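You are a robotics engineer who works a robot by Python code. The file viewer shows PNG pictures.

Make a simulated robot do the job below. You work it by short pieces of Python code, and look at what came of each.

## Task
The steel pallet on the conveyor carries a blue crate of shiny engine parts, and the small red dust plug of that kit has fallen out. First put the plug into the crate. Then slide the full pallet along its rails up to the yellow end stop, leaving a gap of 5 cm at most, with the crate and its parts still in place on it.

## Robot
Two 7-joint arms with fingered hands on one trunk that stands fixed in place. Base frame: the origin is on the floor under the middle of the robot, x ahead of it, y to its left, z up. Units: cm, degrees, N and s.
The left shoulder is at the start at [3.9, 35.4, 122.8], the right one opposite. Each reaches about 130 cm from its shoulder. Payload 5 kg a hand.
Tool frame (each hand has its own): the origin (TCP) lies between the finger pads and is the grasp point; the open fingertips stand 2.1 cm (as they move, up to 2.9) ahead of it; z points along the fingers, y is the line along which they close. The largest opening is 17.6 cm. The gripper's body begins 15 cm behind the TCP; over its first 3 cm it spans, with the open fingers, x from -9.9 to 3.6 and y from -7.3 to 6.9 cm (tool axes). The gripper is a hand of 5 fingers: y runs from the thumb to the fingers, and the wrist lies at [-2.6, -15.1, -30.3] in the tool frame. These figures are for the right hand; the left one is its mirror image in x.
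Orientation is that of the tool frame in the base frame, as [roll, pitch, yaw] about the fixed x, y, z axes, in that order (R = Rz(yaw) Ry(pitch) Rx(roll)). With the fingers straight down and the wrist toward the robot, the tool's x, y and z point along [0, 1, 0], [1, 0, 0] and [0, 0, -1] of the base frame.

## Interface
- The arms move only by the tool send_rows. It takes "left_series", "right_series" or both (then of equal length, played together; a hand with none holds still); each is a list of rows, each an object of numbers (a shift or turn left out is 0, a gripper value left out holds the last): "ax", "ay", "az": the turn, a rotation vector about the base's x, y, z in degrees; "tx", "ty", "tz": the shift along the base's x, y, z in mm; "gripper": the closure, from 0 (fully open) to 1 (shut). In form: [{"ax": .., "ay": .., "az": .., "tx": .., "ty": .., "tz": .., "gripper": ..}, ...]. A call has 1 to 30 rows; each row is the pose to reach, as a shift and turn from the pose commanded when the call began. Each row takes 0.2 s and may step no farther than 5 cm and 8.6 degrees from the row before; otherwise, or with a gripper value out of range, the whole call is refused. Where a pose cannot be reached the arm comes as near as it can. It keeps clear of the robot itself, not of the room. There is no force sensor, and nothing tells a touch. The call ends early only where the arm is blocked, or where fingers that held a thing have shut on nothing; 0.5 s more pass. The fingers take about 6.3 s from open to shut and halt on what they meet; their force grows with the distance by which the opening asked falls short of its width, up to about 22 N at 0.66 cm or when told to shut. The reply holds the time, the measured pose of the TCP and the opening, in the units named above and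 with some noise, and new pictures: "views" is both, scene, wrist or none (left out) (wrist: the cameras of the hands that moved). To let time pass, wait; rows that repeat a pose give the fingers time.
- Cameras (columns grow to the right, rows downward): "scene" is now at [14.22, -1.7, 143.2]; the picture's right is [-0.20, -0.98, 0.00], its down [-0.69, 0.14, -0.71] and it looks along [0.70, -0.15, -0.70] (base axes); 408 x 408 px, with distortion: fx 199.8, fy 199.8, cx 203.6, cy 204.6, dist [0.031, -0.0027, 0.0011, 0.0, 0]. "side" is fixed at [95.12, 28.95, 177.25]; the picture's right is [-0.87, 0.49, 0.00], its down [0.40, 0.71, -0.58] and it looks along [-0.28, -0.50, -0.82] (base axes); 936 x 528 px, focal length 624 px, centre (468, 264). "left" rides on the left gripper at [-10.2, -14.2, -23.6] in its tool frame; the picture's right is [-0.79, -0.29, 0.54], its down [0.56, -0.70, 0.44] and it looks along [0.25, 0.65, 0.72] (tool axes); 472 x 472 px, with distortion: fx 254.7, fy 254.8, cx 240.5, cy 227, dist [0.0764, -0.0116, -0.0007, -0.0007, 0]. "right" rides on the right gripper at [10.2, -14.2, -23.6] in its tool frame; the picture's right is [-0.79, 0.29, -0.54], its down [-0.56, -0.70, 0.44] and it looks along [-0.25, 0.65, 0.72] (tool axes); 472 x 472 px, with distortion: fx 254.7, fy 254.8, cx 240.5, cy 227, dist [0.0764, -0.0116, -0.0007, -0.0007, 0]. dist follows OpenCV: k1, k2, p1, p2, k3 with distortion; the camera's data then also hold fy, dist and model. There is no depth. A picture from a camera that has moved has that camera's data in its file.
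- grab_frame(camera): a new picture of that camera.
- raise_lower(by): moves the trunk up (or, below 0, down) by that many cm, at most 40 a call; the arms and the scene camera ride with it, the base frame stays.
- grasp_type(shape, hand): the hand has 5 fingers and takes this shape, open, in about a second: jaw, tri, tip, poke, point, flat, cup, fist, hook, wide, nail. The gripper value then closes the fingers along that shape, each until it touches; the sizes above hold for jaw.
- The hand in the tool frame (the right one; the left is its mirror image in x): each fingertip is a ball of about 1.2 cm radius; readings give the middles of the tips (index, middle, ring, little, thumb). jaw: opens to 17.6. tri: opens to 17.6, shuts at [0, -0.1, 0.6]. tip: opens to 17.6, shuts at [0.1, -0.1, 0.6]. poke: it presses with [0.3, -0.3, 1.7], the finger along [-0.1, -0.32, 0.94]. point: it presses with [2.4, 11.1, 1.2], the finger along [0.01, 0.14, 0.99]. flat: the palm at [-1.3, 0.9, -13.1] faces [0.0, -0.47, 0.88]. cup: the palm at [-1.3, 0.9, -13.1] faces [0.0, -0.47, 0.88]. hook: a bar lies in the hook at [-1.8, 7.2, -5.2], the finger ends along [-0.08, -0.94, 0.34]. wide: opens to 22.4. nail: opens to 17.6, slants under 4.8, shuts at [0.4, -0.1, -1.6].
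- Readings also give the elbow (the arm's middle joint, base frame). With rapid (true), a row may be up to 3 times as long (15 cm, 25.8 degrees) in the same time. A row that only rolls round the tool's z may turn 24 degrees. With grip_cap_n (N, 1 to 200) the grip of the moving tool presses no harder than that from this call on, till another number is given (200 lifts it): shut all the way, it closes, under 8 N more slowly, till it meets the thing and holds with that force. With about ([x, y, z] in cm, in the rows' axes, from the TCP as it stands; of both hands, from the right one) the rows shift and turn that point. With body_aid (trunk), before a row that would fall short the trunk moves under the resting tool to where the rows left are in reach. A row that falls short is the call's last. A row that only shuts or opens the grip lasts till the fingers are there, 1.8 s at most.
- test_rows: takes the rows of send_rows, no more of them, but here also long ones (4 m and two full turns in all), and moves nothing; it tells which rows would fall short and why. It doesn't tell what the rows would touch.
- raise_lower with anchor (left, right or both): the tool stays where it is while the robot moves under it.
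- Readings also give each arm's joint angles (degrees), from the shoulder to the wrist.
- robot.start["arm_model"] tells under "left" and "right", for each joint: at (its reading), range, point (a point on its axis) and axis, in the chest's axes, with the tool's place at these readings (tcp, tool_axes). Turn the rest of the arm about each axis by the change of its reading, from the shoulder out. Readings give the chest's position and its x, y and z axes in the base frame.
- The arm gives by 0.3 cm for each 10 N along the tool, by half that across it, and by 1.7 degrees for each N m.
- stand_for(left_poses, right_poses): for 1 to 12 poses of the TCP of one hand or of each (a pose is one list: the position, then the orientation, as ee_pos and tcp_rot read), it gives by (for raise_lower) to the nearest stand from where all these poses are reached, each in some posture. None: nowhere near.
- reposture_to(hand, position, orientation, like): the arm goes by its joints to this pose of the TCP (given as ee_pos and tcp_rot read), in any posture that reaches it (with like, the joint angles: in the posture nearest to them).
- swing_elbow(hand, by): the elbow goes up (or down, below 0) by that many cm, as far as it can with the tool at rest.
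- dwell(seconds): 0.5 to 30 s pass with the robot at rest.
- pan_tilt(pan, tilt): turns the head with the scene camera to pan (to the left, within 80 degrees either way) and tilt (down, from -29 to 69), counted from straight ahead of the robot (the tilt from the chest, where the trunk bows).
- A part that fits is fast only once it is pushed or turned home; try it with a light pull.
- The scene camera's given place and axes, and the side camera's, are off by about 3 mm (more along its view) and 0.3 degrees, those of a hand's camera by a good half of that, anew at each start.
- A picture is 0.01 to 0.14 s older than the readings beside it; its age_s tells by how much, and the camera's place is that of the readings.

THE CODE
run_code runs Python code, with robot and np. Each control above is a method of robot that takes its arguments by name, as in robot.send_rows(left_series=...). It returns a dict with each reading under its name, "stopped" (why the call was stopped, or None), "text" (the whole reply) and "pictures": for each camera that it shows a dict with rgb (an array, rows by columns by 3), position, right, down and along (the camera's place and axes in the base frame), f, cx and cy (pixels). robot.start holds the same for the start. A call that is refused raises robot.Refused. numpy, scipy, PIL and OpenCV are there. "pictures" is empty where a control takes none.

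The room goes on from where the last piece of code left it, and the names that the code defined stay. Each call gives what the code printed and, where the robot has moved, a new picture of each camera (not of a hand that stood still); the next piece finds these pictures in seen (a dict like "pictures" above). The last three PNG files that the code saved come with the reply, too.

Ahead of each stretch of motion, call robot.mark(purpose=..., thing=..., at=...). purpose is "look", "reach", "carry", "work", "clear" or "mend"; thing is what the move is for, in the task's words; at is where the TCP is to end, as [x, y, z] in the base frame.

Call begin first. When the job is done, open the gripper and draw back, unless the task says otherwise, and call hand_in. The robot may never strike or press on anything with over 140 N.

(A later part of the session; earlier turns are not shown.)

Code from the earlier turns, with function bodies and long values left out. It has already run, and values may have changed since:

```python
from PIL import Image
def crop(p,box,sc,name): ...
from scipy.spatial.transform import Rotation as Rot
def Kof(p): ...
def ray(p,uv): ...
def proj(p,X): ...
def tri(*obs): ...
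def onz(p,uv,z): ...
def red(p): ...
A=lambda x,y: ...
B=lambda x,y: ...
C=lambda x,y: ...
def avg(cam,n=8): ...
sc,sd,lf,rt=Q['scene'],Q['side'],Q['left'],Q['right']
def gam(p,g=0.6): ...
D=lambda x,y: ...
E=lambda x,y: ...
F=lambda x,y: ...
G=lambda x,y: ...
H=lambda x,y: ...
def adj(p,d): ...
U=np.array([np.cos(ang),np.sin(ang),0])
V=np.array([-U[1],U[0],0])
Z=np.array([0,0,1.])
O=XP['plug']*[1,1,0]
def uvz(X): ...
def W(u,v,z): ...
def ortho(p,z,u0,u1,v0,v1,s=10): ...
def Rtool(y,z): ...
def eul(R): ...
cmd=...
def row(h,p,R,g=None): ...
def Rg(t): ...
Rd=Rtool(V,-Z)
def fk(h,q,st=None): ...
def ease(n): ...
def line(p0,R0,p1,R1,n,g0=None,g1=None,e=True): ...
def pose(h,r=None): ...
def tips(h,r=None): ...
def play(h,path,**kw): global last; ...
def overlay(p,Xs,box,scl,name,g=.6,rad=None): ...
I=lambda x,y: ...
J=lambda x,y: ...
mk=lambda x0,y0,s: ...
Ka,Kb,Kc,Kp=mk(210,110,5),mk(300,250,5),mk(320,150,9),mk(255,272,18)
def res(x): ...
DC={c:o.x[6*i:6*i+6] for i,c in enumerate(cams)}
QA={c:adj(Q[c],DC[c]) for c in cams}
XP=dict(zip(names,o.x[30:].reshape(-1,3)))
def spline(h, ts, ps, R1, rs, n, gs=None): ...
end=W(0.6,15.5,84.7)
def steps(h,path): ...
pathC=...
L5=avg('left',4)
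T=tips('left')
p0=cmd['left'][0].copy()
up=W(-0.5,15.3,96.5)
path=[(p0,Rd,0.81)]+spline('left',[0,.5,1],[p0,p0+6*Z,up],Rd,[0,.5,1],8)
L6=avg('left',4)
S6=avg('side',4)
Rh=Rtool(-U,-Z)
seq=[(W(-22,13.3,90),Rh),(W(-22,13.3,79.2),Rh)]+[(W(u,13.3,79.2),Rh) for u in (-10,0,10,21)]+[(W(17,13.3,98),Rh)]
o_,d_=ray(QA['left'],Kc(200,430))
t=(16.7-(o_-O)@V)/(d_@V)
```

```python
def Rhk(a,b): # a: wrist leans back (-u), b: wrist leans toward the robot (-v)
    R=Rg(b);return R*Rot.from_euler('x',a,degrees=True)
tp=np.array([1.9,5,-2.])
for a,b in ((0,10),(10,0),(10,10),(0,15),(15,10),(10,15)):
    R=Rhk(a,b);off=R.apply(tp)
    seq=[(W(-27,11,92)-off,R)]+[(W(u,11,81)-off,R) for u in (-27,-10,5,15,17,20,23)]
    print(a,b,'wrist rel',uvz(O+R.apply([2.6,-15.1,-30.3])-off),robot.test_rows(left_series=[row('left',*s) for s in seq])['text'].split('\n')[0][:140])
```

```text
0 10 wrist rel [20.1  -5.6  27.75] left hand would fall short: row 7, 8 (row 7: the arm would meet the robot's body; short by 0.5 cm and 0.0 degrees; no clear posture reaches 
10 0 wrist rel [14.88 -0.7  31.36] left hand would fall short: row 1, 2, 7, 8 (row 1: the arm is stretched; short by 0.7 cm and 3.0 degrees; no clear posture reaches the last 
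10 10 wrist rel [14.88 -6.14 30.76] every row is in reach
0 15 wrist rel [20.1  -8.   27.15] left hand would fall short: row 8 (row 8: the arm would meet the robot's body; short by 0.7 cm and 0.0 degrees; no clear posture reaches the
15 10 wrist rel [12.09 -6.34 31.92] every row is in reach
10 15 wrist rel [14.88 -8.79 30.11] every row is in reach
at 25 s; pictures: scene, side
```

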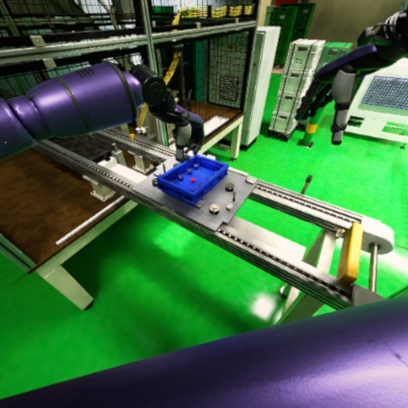

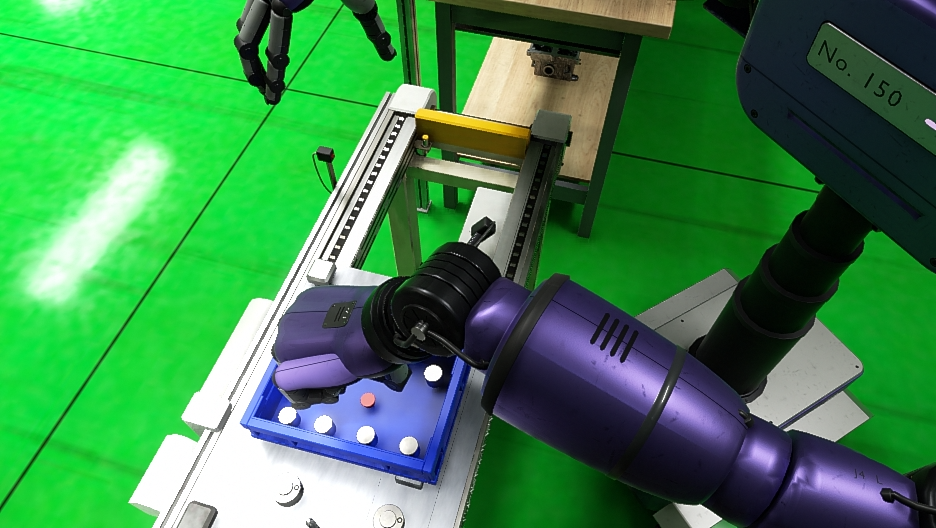

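```python
robot.mark(purpose='reach',thing='steel pallet (rear edge)',at=W(-21,13,79.5).round(1).tolist())
last=robot.grasp_type(shape='hook',hand='left');print(last['text'])
ft=np.array(last['left_fingertips'])
for a,b in ((5,8),(5,10),(8,8),(8,10),(5,13)):
    R=Rhk(a,b);print(a,b,uvz(O+R.apply(ft)-R.apply(ft[1])).tolist())
C7=avg('scene',4);crop(gam(C7,.6),(140,80,250,190),8,'a.png')
```

```text
time: 27.0
left_ee_pos: [89.95, -11.69, 96.7]
left_tcp_rot: [179.9, -0.2, 45.3]
left_width: 3.98
left_shape: hook
left_fingertips: [[-1.41, 6.11, -2.54], [1.76, 6.8, -1.49], [4.9, 5.61, -2.74], [8.33, 4.14, -5.11], [-8.59, 8.67, -7.34]]
left_joint angles: [96.0, 8.6, -85.9, 69.8, 77.5, -58.8, 19.4]
left_elbow: [53.74, 39.13, 124.33]
right_ee_pos: [73.48, -54.01, 113.4]
right_tcp_rot: [-179.8, 0.2, 90.0]
right_width: 17.56
right_shape: jaw
right_fingertips: [[1.11, 10.03, 0.58], [-1.91, 9.98, 0.65], [-4.78, 10.05, 0.1], [-7.5, 9.73, -3.23], [0.04, -10.04, 0.41]]
right_joint angles: [64.8, 56.2, -21.0, 110.9, 62.2, -105.3, 29.9]
right_elbow: [30.55, -75.96, 111.63]
trunk travel left (down, up): [-38.8, 41.3]
chest position: [3.79, -0.01, 122.89]
chest axes: [[0.9958, 0.0, -0.0913], [0.0, 1.0, 0.0001], [0.0913, -0.0001, 0.9958]]
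head pan, tilt: [-11.8, 43.6]
5 8 [[0.6, 2.99, 1.54], [0.0, 0.0, -0.0], [1.08, -3.3, 0.9], [2.33, -7.04, 2.89], [-2.37, 9.46, 7.05]]
5 10 [[0.6, 2.93, 1.64], [0.0, 0.0, -0.0], [1.08, -3.33, 0.78], [2.33, -7.14, 2.64], [-2.37, 9.21, 7.38]]
8 8 [[0.54, 2.98, 1.57], [0.0, 0.0, 0.0], [1.0, -3.3, 0.95], [2.13, -7.06, 3.0], [-2.67, 9.48, 6.92]]
8 10 [[0.54, 2.92, 1.67], [0.0, 0.0, 0.0], [1.0, -3.34, 0.84], [2.13, -7.16, 2.75], [-2.67, 9.23, 7.25]]
5 13 [[0.6, 2.84, 1.79], [-0.0, 0.0, 0.0], [1.08, -3.36, 0.61], [2.33, -7.26, 2.26], [-2.37, 8.81, 7.85]]
at 27 s; pictures: scene, left, side, a.png
```

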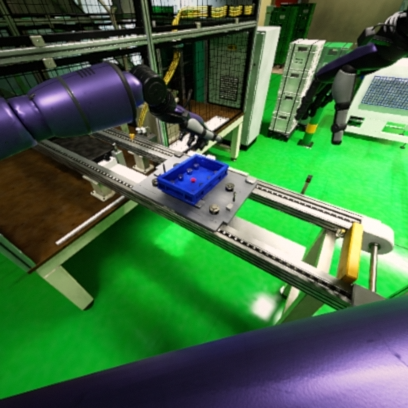

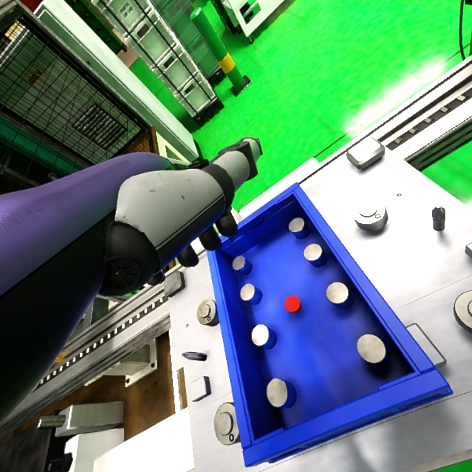

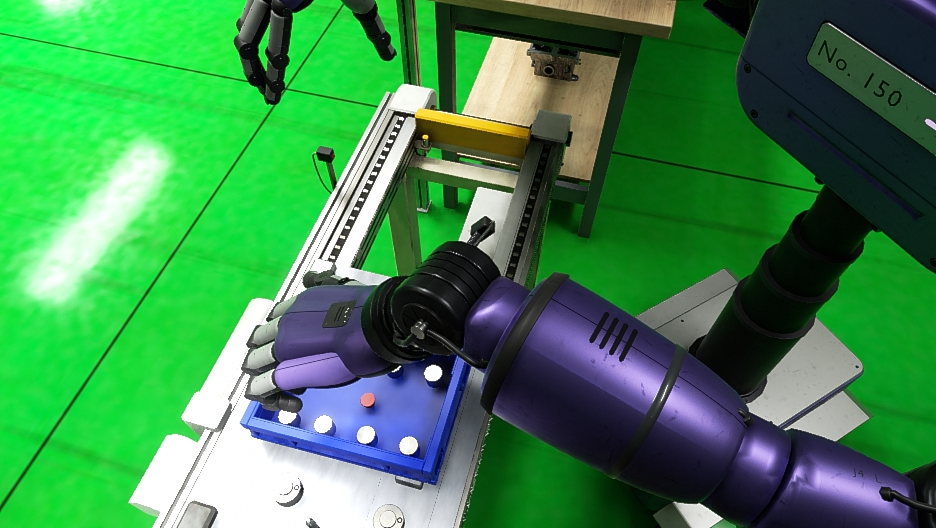

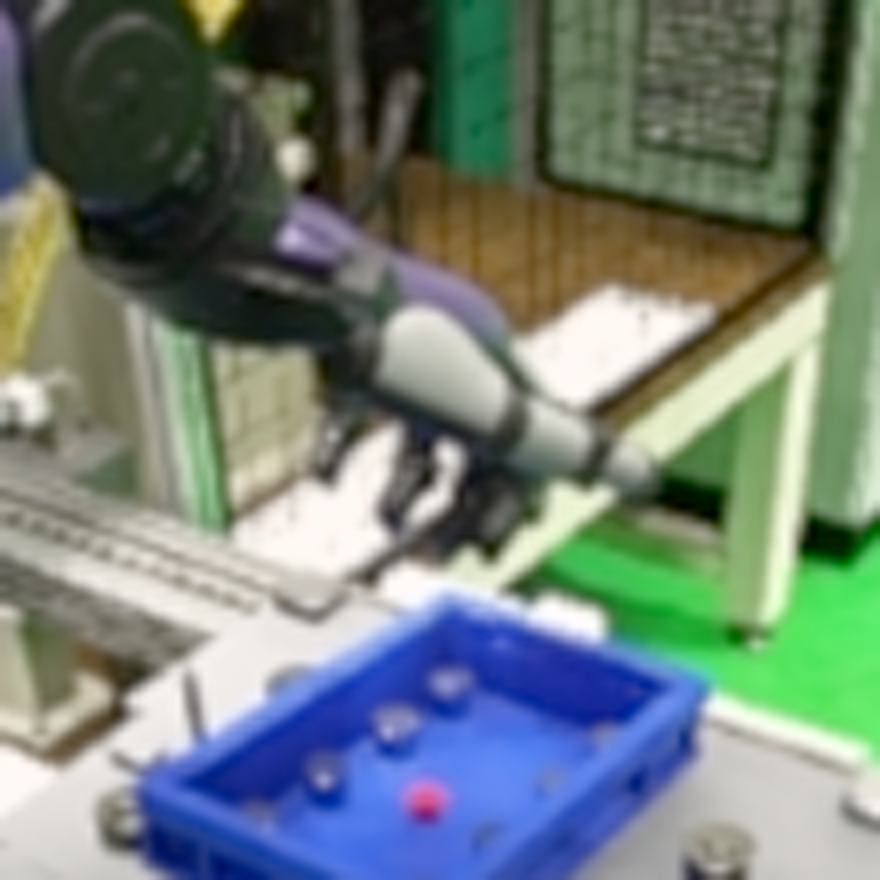

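```python
bias=0.2*U+0.2*Z
for a,b in ((6,6),(8,6),(8,8),(10,7)):
    R=Rhk(a,b);off=R.apply(ft[1])+bias
    pa=spline('left',[0,.3,.58,.8,1],[cmd['left'][0],W(-16,12,96.5)-off,W(-27,11.3,91)-off,W(-27.8,11.3,84.5)-off,W(-27.3,11.3,80.25)-off],R,[0,.45,.92,1,1],26)
    seq=pa[1::2]+[(W(u,11.3,80.25)-off,R) for u in (-20,-10,0,10,13,15,17,19)]
    print(a,b,steps('left',pa),len(seq),robot.test_rows(left_series=[row('left',*s[:2]) for s in seq])['text'].split('\n')[0][:160])
```

```text
6 6 (np.float64(2.579050078522611), np.float64(8.596255852461475)) 21 every row is in reach
8 6 (np.float64(2.584232684505692), np.float64(8.59792271620247)) 21 every row is in reach
8 8 (np.float64(2.585507327145444), np.float64(8.596255852461486)) 21 every row is in reach
10 7 (np.float64(2.590536750633035), np.float64(8.600005820107686)) 21 every row is in reach
at 27 s; pictures: scene, side
```

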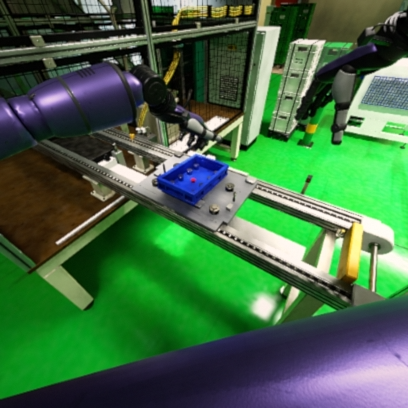

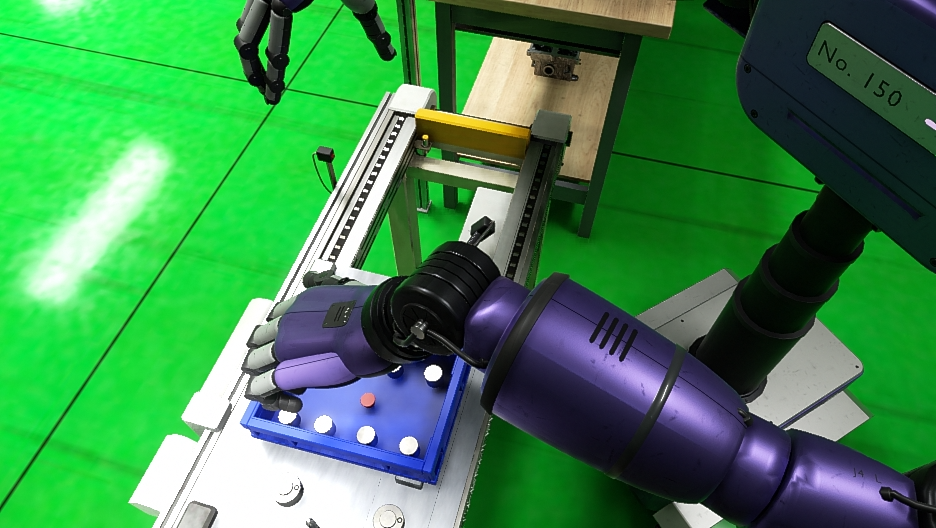

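```python
Rk=Rhk(6,6);off=Rk.apply(ft[1])+bias
pa=spline('left',[0,.32,.62,.82,1],[cmd['left'][0],W(-16,12,96.5)-off,W(-27,11.3,91)-off,W(-27.8,11.3,84.5)-off,W(-27.3,11.3,80.3)-off],Rk,[0,.47,.92,1,1],28)
print(steps('left',pa))
for p,R,_ in pa[::3]: 
    t=uvz(p+R.apply(ft));print(t[:,0].min(),t[:,0].max(),t[:,2].min())
robot.mark(purpose='reach',thing='steel pallet (rear edge)',at=pa[-1][0].round(1).tolist())
r=play('left',pa,grip_cap_n=200)
L8=avg('left',4);C8=avg('scene',6);T=tips('left')
overlay(L8,T,(100,100,340,340),4,'a.png',g=.9)
overlay(adj(C8,DC['scene']),T,(110,120,220,220),8,'b.png',g=.7)
```

```text
(np.float64(2.2153167358274435), np.float64(7.1342913924144336))
-9.48 7.2 97.98
-12.07 3.35 97.84
-15.29 -2.31 97.49
-18.69 -9.52 96.87
-22.94 -19.54 94.92
-27.73 -25.82 91.67
-29.87 -25.83 87.75
-30.47 -25.73 83.93
-30.29 -25.55 81.55
-29.97 -25.23 80.1
time: 33.1
left_ee_pos: [102.46, 4.21, 79.64]
left_tcp_rot: [-173.9, 5.9, 135.3]
left_width: 3.98
left_shape: hook
left_fingertips: [[-1.42, 5.77, -2.86], [1.84, 6.51, -1.81], [4.91, 5.45, -2.68], [8.18, 3.68, -5.34], [-8.57, 8.4, -7.36]]
left_joint angles: [89.1, -2.5, -94.9, 42.1, 57.8, -78.6, 97.2]
left_elbow: [53.18, 29.83, 118.0]
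right_ee_pos: [73.49, -54.02, 113.39]
right_tcp_rot: [-179.8, 0.2, 90.0]
right_width: 17.56
right_shape: jaw
right_fingertips: [[1.11, 10.03, 0.58], [-1.91, 9.98, 0.65], [-4.78, 10.05, 0.1], [-7.5, 9.73, -3.23], [0.04, -10.04, 0.41]]
right_joint angles: [64.9, 56.2, -21.0, 111.0, 62.2, -105.4, 29.9]
right_elbow: [30.59, -76.45, 111.68]
left joints allow a turn about the tool's z of: [100.0, -10.0]
trunk travel left (down, up): [-38.8, 41.3]
chest position: [3.8, -0.02, 122.86]
chest axes: [[0.9958, 0.0, -0.0915], [0.0, 1.0, 0.0001], [0.0915, -0.0001, 0.9958]]
head pan, tilt: [-11.8, 43.6]
tcp uvz [-20.4   13.05  79.64] cmd [-20.58  13.13  79.52] rot err [-0.    0.14 -0.01]
tips [[-26.44, 14.23, 82.0], [-27.07, 11.11, 80.55], [-26.11, 7.95, 81.21], [-24.63, 4.41, 83.69], [-29.54, 20.91, 86.91]]
at 33 s; pictures: scene, left, side, a.png, b.png
```

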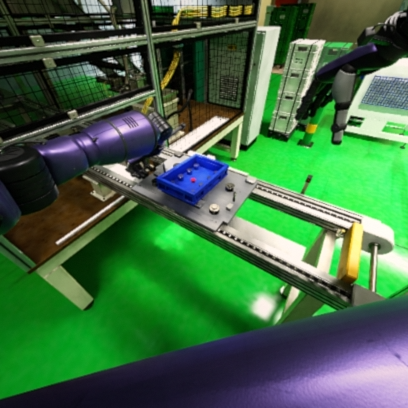

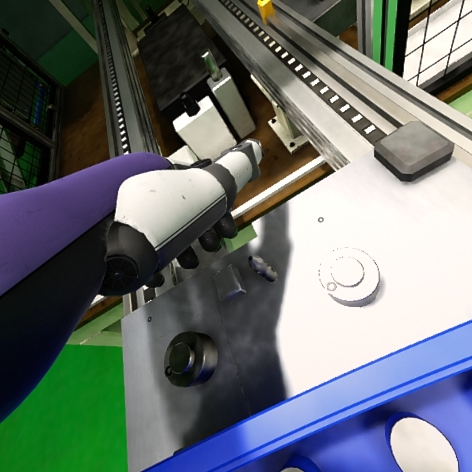

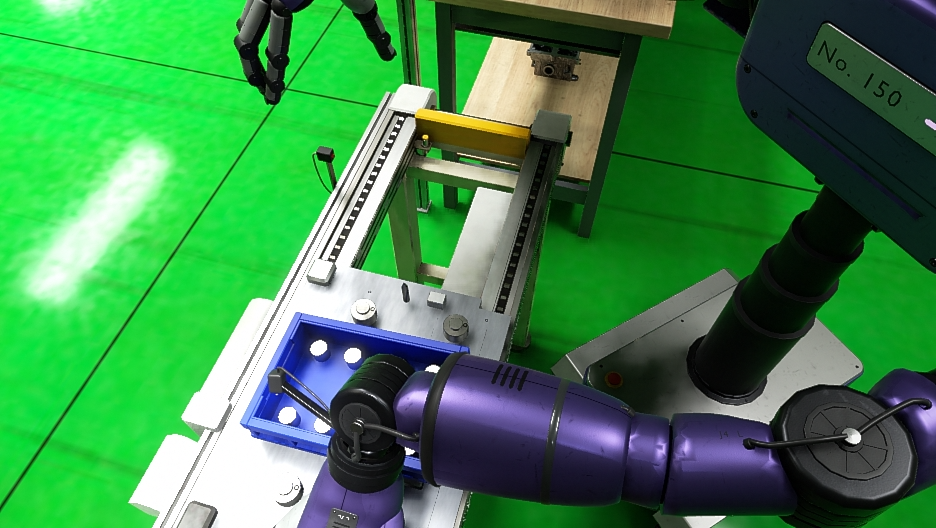

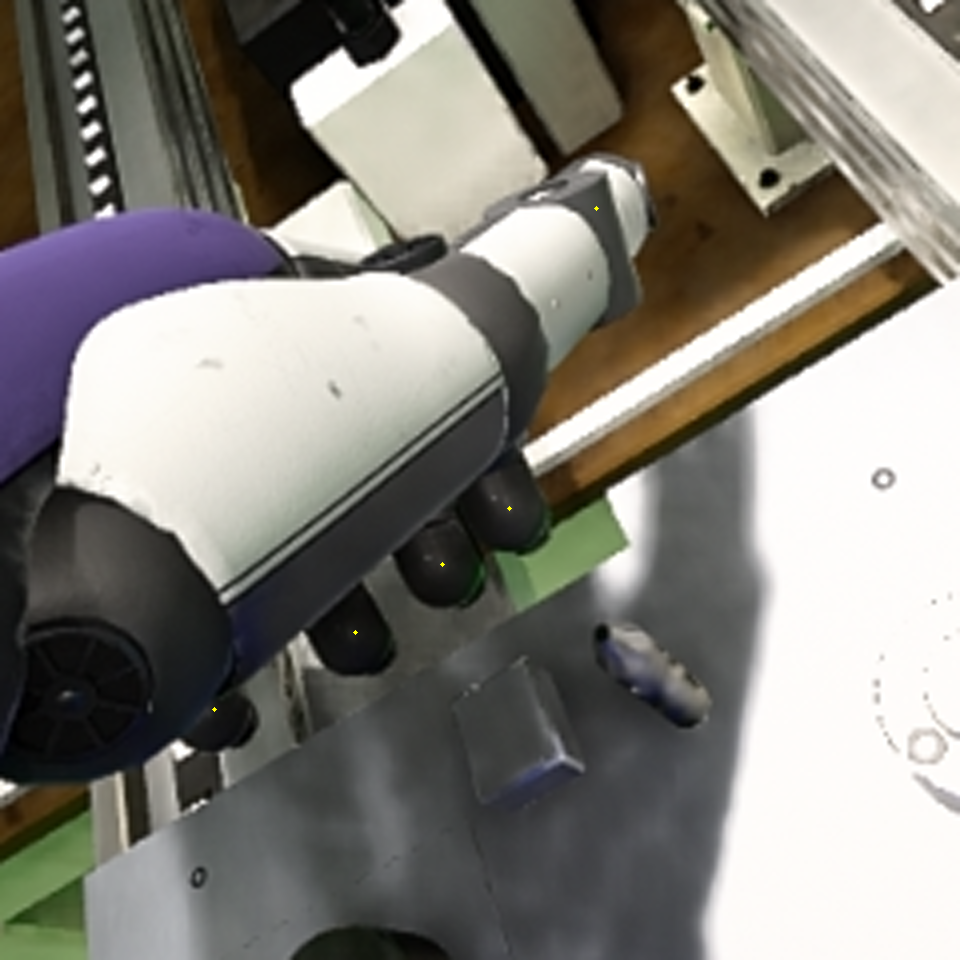

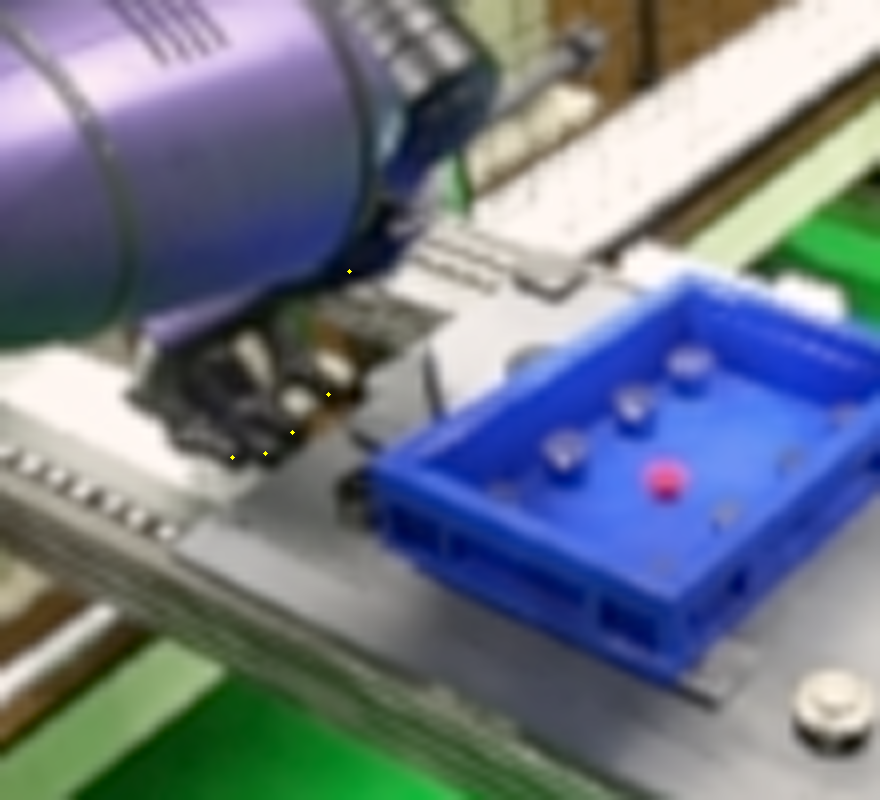

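```python
p0=cmd['left'][0].copy();pstart=p0.copy()
robot.mark(purpose='work',thing='steel pallet',at=(p0+41*U-.3*Z).round(1).tolist())
du=[.4,.9,1.4,1.9,2.4,3.0,3.7,4.4,5.1,5.7,6.0]
r=play('left',[(p0+d*U-min(.3,.15*(i+1))*Z,Rk,None) for i,d in enumerate(du)])
L9=avg('left',4);S9=avg('side',4);T=tips('left')
overlay(L9,T,(100,100,340,340),4,'a.png',g=.9)
Image.fromarray(np.vstack([ortho(adj(s,DC['side']),81.93,-20,80,-8,40,10) for s in (S6,S9)])).save('b.png')
```

```text
time: 35.8
left_ee_pos: [98.43, 0.4, 79.29]
left_tcp_rot: [-173.6, 6.1, 134.6]
left_width: 3.97
left_shape: hook
left_fingertips: [[-1.39, 5.5, -2.88], [1.84, 6.51, -1.81], [4.9, 5.23, -2.8], [8.18, 3.68, -5.34], [-8.57, 8.4, -7.36]]
left_joint angles: [89.2, -1.7, -95.8, 50.2, 57.4, -81.3, 103.2]
left_elbow: [53.25, 30.48, 118.02]
right_ee_pos: [73.53, -53.98, 113.38]
right_tcp_rot: [-179.8, 0.2, 90.0]
right_width: 17.56
right_shape: jaw
right_fingertips: [[1.11, 10.03, 0.58], [-1.91, 9.98, 0.65], [-4.78, 10.05, 0.1], [-7.5, 9.73, -3.23], [0.04, -10.04, 0.41]]
right_joint angles: [64.6, 56.3, -21.0, 111.0, 62.2, -105.2, 29.9]
right_elbow: [30.6, -76.09, 111.65]
left joints allow a turn about the tool's z of: [120.0, -10.0]
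trunk travel left (down, up): [-38.8, 41.3]
chest position: [3.8, 0.1, 123.07]
chest axes: [[0.9958, 0.0, -0.0912], [0.0, 1.0, -0.0002], [0.0912, 0.0002, 0.9958]]
head pan, tilt: [-11.8, 43.6]
tcp uvz [-14.86  12.87  79.29] cmd [-14.58  13.13  79.22] rot err [-0.35  0.21 -0.74]
tips [[-20.63, 14.08, 81.67], [-21.55, 11.0, 80.16], [-20.43, 7.83, 80.96], [-19.22, 4.26, 83.29], [-23.93, 20.82, 86.54]]
at 36 s; pictures: scene, left, side, a.png, b.png
```

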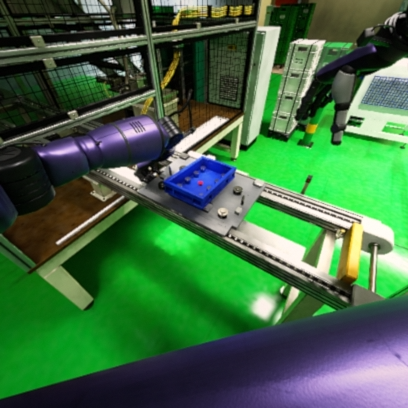

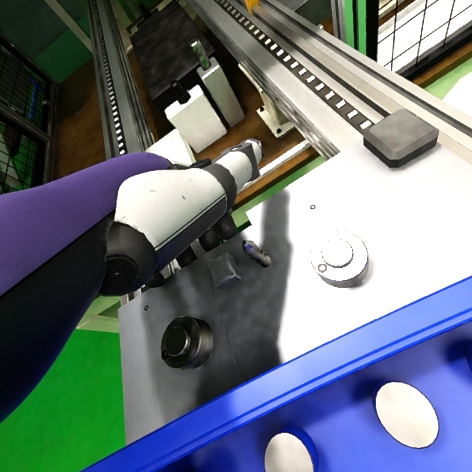

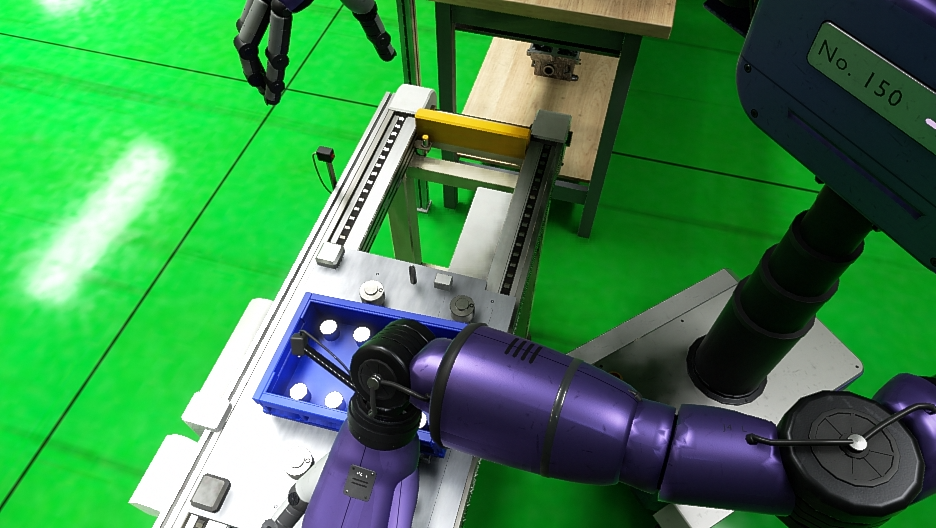

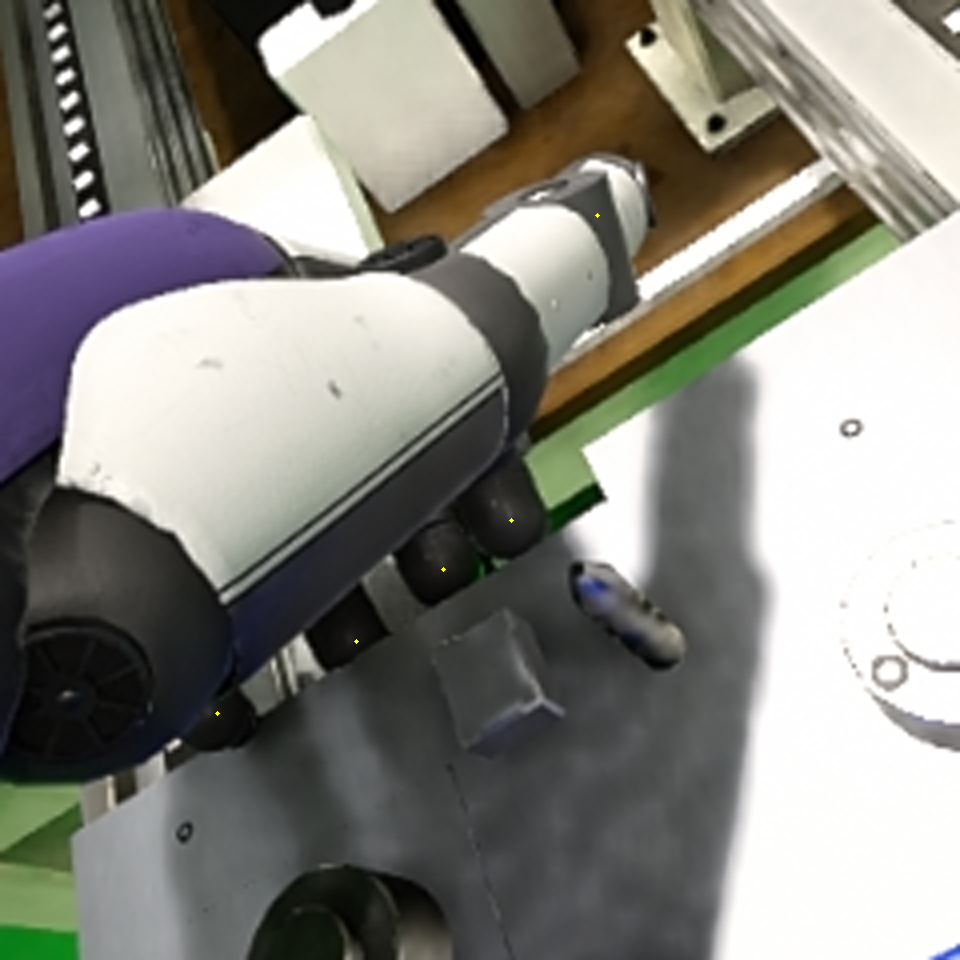

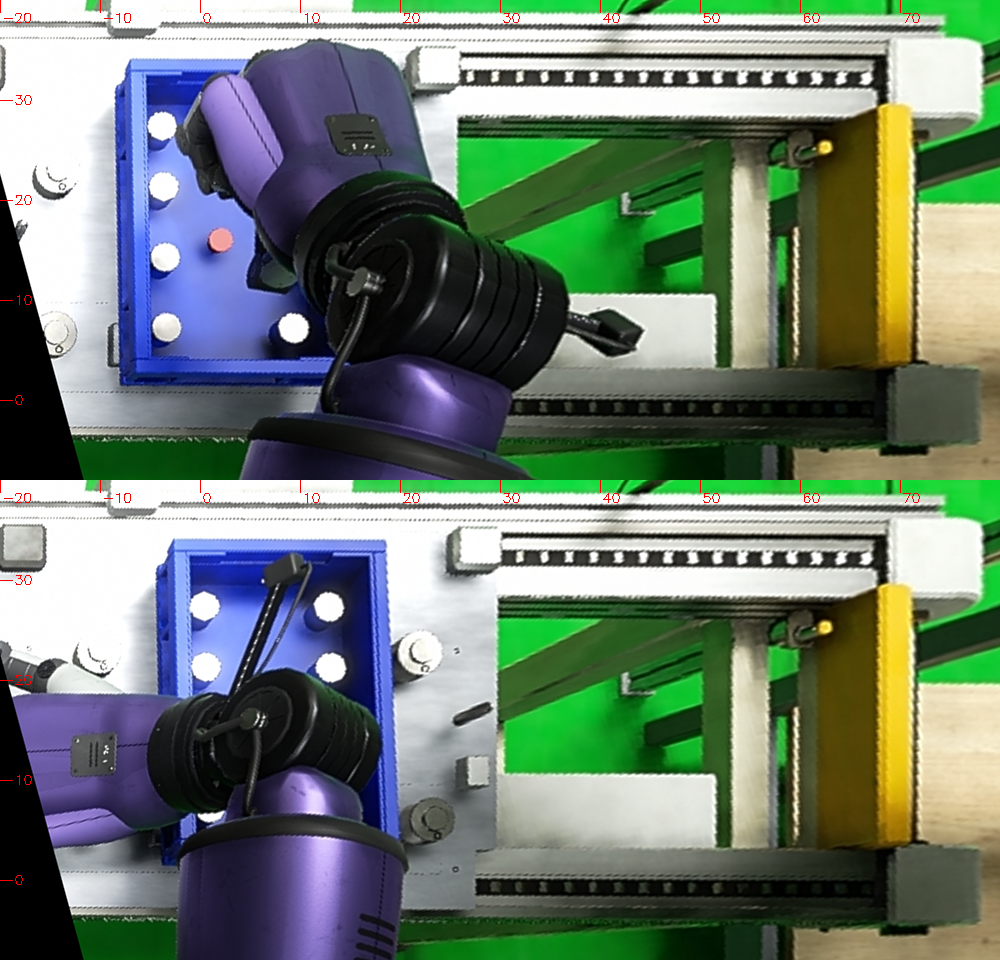

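```python
print('sensor tip',uvz(tri((QA['side'],F(502,266)),(QA['scene'],A(930,443)))[0]))
print('stop',uvz(tri((QA['side'],F(462,185)),(QA['scene'],A(972,412)))[0]),uvz(tri((QA['side'],F(912,268)),(QA['scene'],A(946,620)))[0]))
p0=cmd['left'][0].copy();n=30
w=np.minimum(1,np.minimum((np.arange(n)+1)/5,(n-np.arange(n))/8));du=np.cumsum(w)/w.sum()*35.2
path=[(p0+d*U,Rk,None) for d in du]
t=robot.test_rows(left_series=[row('left',*s) for s in path])['text'];print(t)
if t.startswith('every row'):
    robot.mark(purpose='work',thing='steel pallet',at=path[-1][0].round(1).tolist())
    r=play('left',path)
    S10=avg('side',4);C10=avg('scene',4)
    Image.fromarray(np.vstack([ortho(adj(S10,DC['side']),81.93,-10,90,-8,40,10),ortho(adj(C10,DC['scene']),81.93,-10,90,-8,40,10)])).save('b.png')
```

```text
sensor tip [64.83 26.12 79.79]
stop [66.75 28.82 83.21] [67.03  3.55 83.34]
every row is in reach
left fingertips at the last pose, as now bent (base frame): [[78.4, -21.8, 81.8], [76.9, -19.1, 80.3], [73.8, -17.6, 81.1], [70.4, -16.0, 83.4], [85.6, -24.2, 86.6]]
time: 42.2
left_ee_pos: [74.04, -24.51, 79.25]
left_tcp_rot: [-173.7, 6.1, 134.7]
left_width: 3.97
left_shape: hook
left_fingertips: [[-1.4, 5.84, -2.9], [1.84, 6.51, -1.81], [5.04, 5.41, -2.81], [8.18, 3.68, -5.34], [-8.57, 8.4, -7.36]]
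left_joint angles: [84.9, -18.1, -92.7, 63.1, 52.7, -99.9, 126.7]
left_elbow: [49.7, 16.68, 114.98]
right_ee_pos: [73.5, -53.94, 113.3]
right_tcp_rot: [-179.8, 0.2, 90.0]
right_width: 17.56
right_shape: jaw
right_fingertips: [[1.11, 10.03, 0.58], [-1.91, 9.98, 0.65], [-4.78, 10.05, 0.1], [-7.5, 9.73, -3.23], [0.04, -10.04, 0.41]]
right_joint angles: [64.7, 56.2, -21.0, 111.0, 62.2, -105.3, 29.9]
right_elbow: [30.63, -76.05, 111.68]
left joints allow a turn about the tool's z of: [110.0, -10.0]
trunk travel left (down, up): [-38.8, 41.3]
chest position: [3.76, 0.03, 122.96]
chest axes: [[0.9958, 0.0, -0.0913], [0.0, 1.0, -0.0004], [0.0913, 0.0004, 0.9958]]
head pan, tilt: [-11.8, 43.6]
tcp uvz [20.   13.05 79.25] cmd [20.62 13.13 79.22] rot err [-0.28  0.14 -0.63]
tips [[13.89, 14.27, 81.63], [13.31, 11.18, 80.13], [14.26, 7.87, 80.9], [15.67, 4.44, 83.26], [10.93, 20.99, 86.52]]
at 42 s; pictures: scene, left, side, b.png
```

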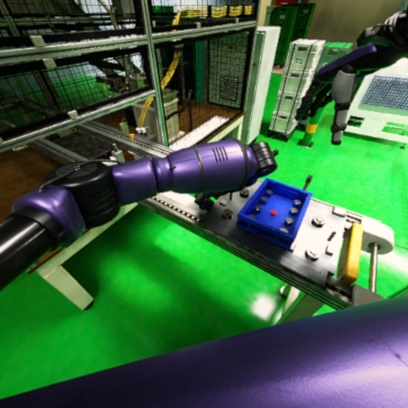

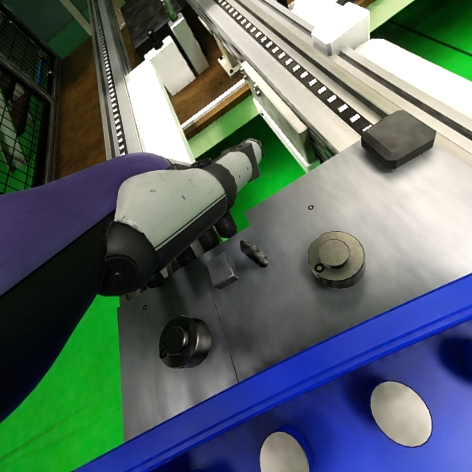

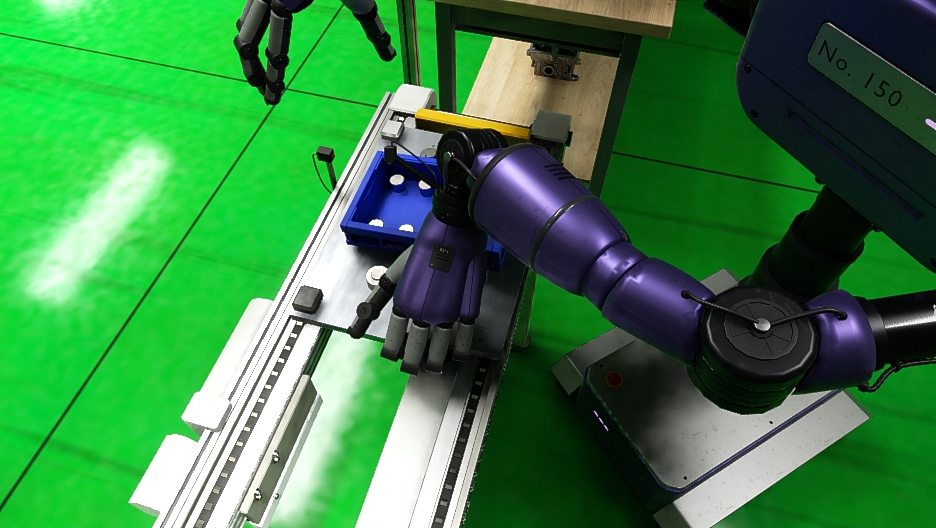

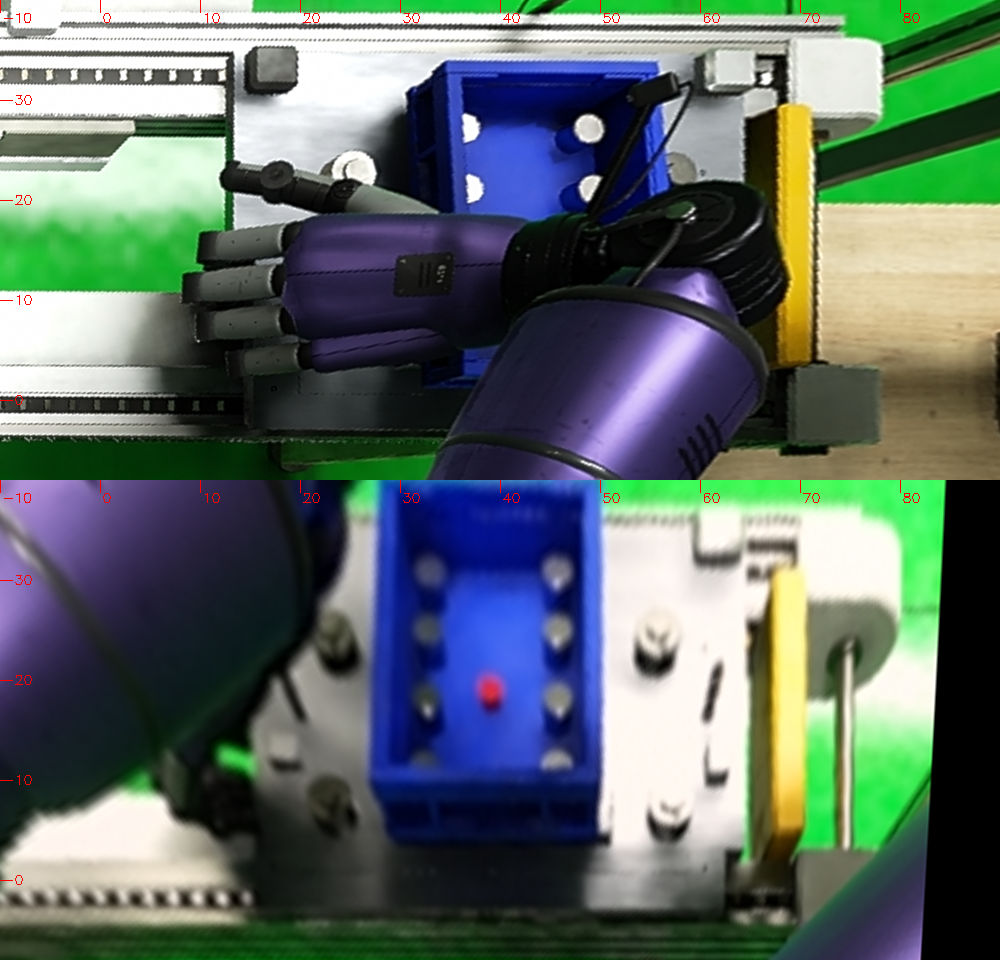

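```python
p0=cmd['left'][0].copy();e=W(2,2,104)
path=spline('left',[0,.2,.45,.72,1],[p0,p0-3.3*U+.3*Z,p0-6*U+8*Z,W(9,9,97),e],Rk,[0,.2,.5,.7,1],16)
t=robot.test_rows(left_series=[row('left',*s) for s in path])['text'];print(t,steps('left',path))
if t.startswith('every row'):
    robot.mark(purpose='clear',thing='steel pallet',at=e.round(1).tolist())
    r=play('left',path)
    S11=avg('side',4);C11=avg('scene',4)
    Image.fromarray(np.vstack([ortho(adj(S11,DC['side']),81.93,-10,90,-8,40,10),ortho(adj(C11,DC['scene']),81.93,-10,90,-8,40,10)])).save('b.png')
    crop(S11,(290,80,590,380),3.5,'a.png')
```

```text
every row is in reach
left fingertips at the last pose, as now bent (base frame): [[83.8, -0.6, 106.6], [82.0, 2.0, 105.1], [79.0, 3.6, 105.8], [75.5, 5.0, 108.2], [90.7, -3.1, 111.4]] (np.float64(3.6797203737179074), np.float64(0.0))
time: 46.0
left_ee_pos: [78.59, -4.07, 104.13]
left_tcp_rot: [-174.0, 5.9, 135.3]
left_width: 4.01
left_shape: hook
left_fingertips: [[-1.4, 5.84, -2.9], [1.84, 6.51, -1.81], [4.87, 5.42, -2.67], [8.18, 3.68, -5.34], [-8.57, 8.4, -7.36]]
left_joint angles: [108.1, 5.4, -91.3, 85.2, 73.6, -103.8, 122.9]
left_elbow: [52.42, 36.58, 134.44]
right_ee_pos: [73.46, -53.92, 113.35]
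right_tcp_rot: [-179.9, 0.2, 90.0]
right_width: 17.56
right_shape: jaw
right_fingertips: [[1.11, 10.03, 0.58], [-1.91, 9.98, 0.65], [-4.78, 10.05, 0.1], [-7.5, 9.73, -3.23], [0.04, -10.04, 0.41]]
right_joint angles: [64.7, 56.2, -21.1, 111.0, 62.1, -105.3, 30.0]
right_elbow: [30.63, -76.05, 111.68]
left joints allow a turn about the tool's z of: [200.0, -70.0]
trunk travel left (down, up): [-38.8, 41.3]
chest position: [3.76, -0.09, 122.87]
chest axes: [[0.9958, 0.0, -0.0912], [0.0, 1.0, 0.0004], [0.0912, -0.0004, 0.9958]]
head pan, tilt: [-11.8, 43.6]
tcp uvz [  2.27   1.91 104.13] cmd [  2.   2. 104.] rot err [ 0.07  0.07 -0.  ]
tips [[-3.84, 3.07, 106.54], [-4.39, -0.04, 105.05], [-3.4, -3.15, 105.71], [-1.94, -6.74, 108.19], [-6.85, 9.77, 111.42]]
at 46 s; pictures: scene, left, side, b.png, a.png
```

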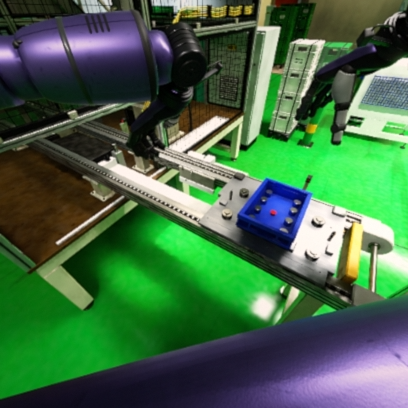

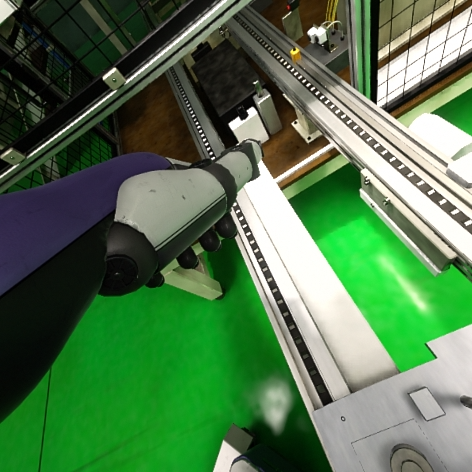

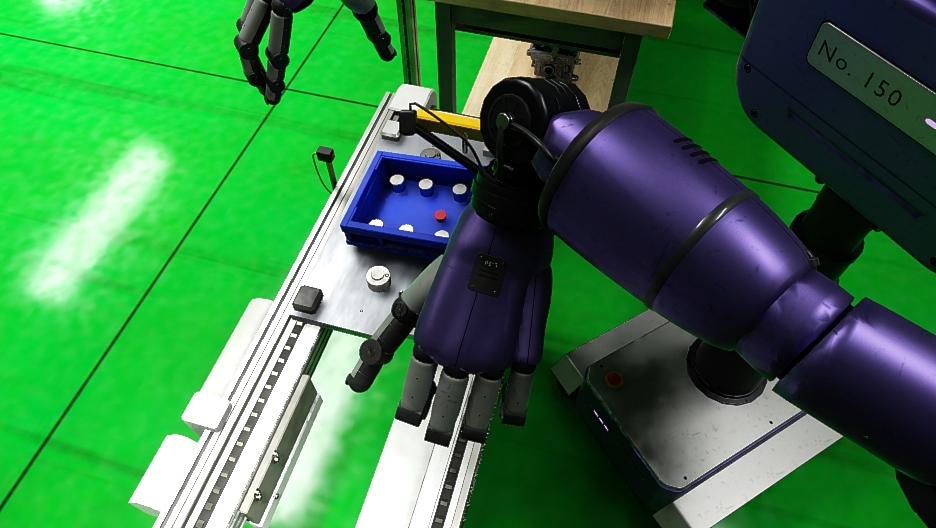

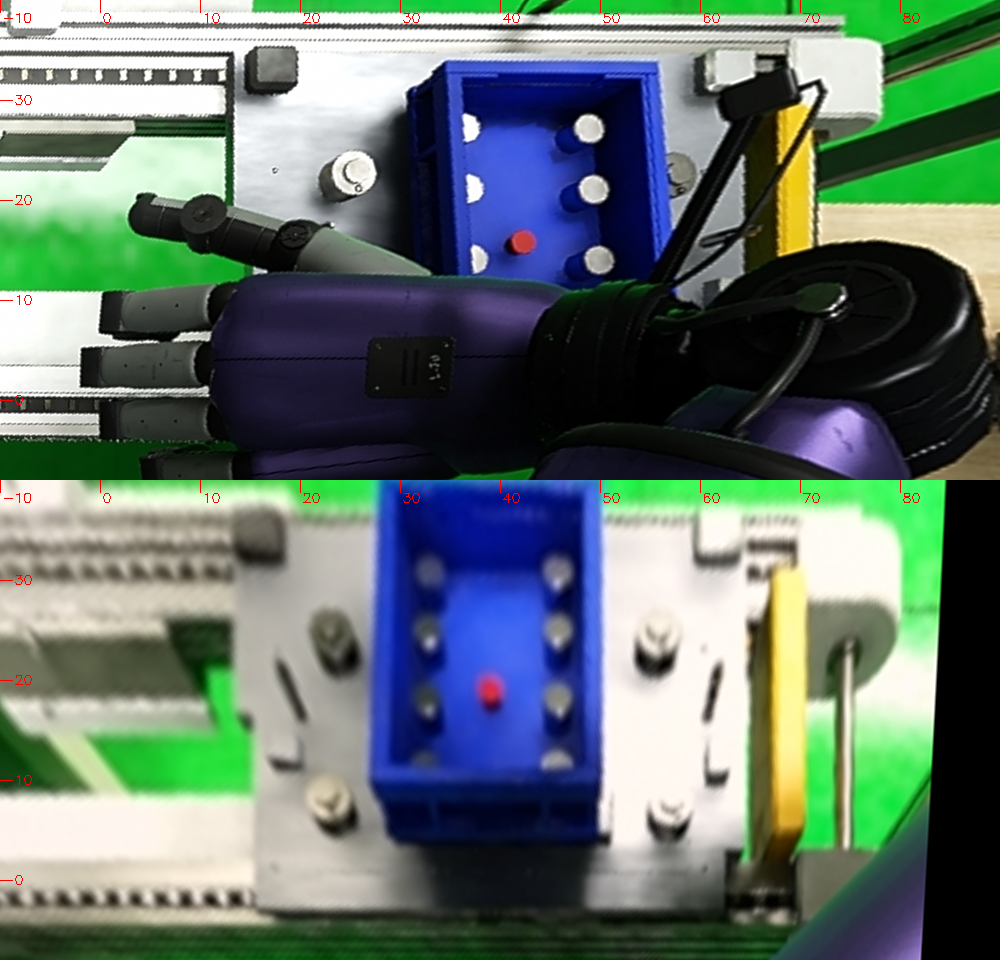

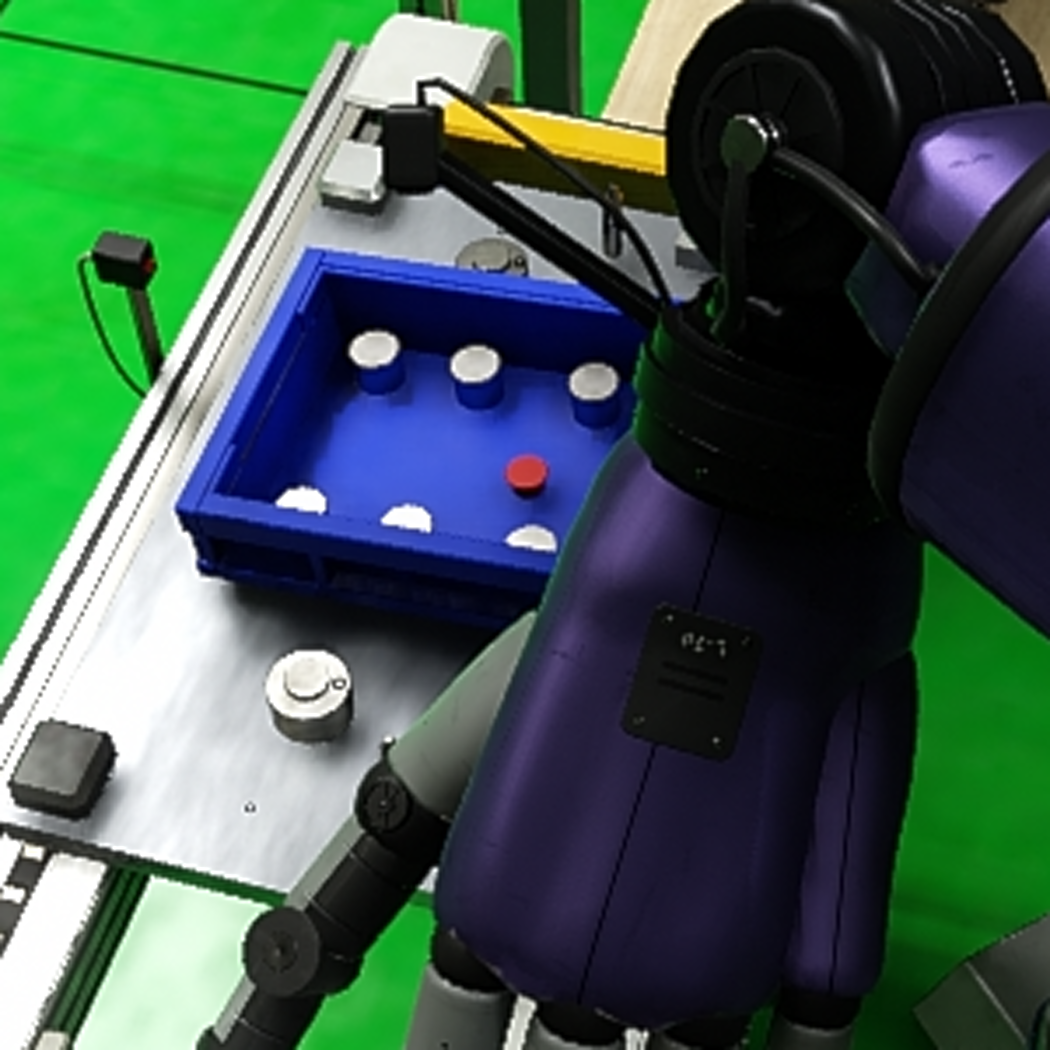

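```python
M=mk(290,80,3.5);SA=adj(S11,DC['side'])
for n,uv in (('holeL',M(250,806)),('cFL',M(177,508)),('cFR',M(305,249)),('p5',M(374,348)),('p7',M(593,381))):
    print(n,'moved by',(uvz(onz(SA,uv,XP[n][2]))-uvz(XP[n])).round(2))
print('gap',66.9-uvz(onz(SA,M(560,193),81.93))[0])
```

```text
holeL moved by [38.74 -0.1   0.  ]
cFL moved by [38.46 -0.2   0.  ]
cFR moved by [38.6  -0.04  0.  ]
p5 moved by [38.39 -0.2   0.  ]
p7 moved by [38.6  -0.19  0.  ]
gap 2.450000000000003
at 46 s; pictures: none, as the robot has not moved
```

Request:
hand_in()

```text
Handed in.
```

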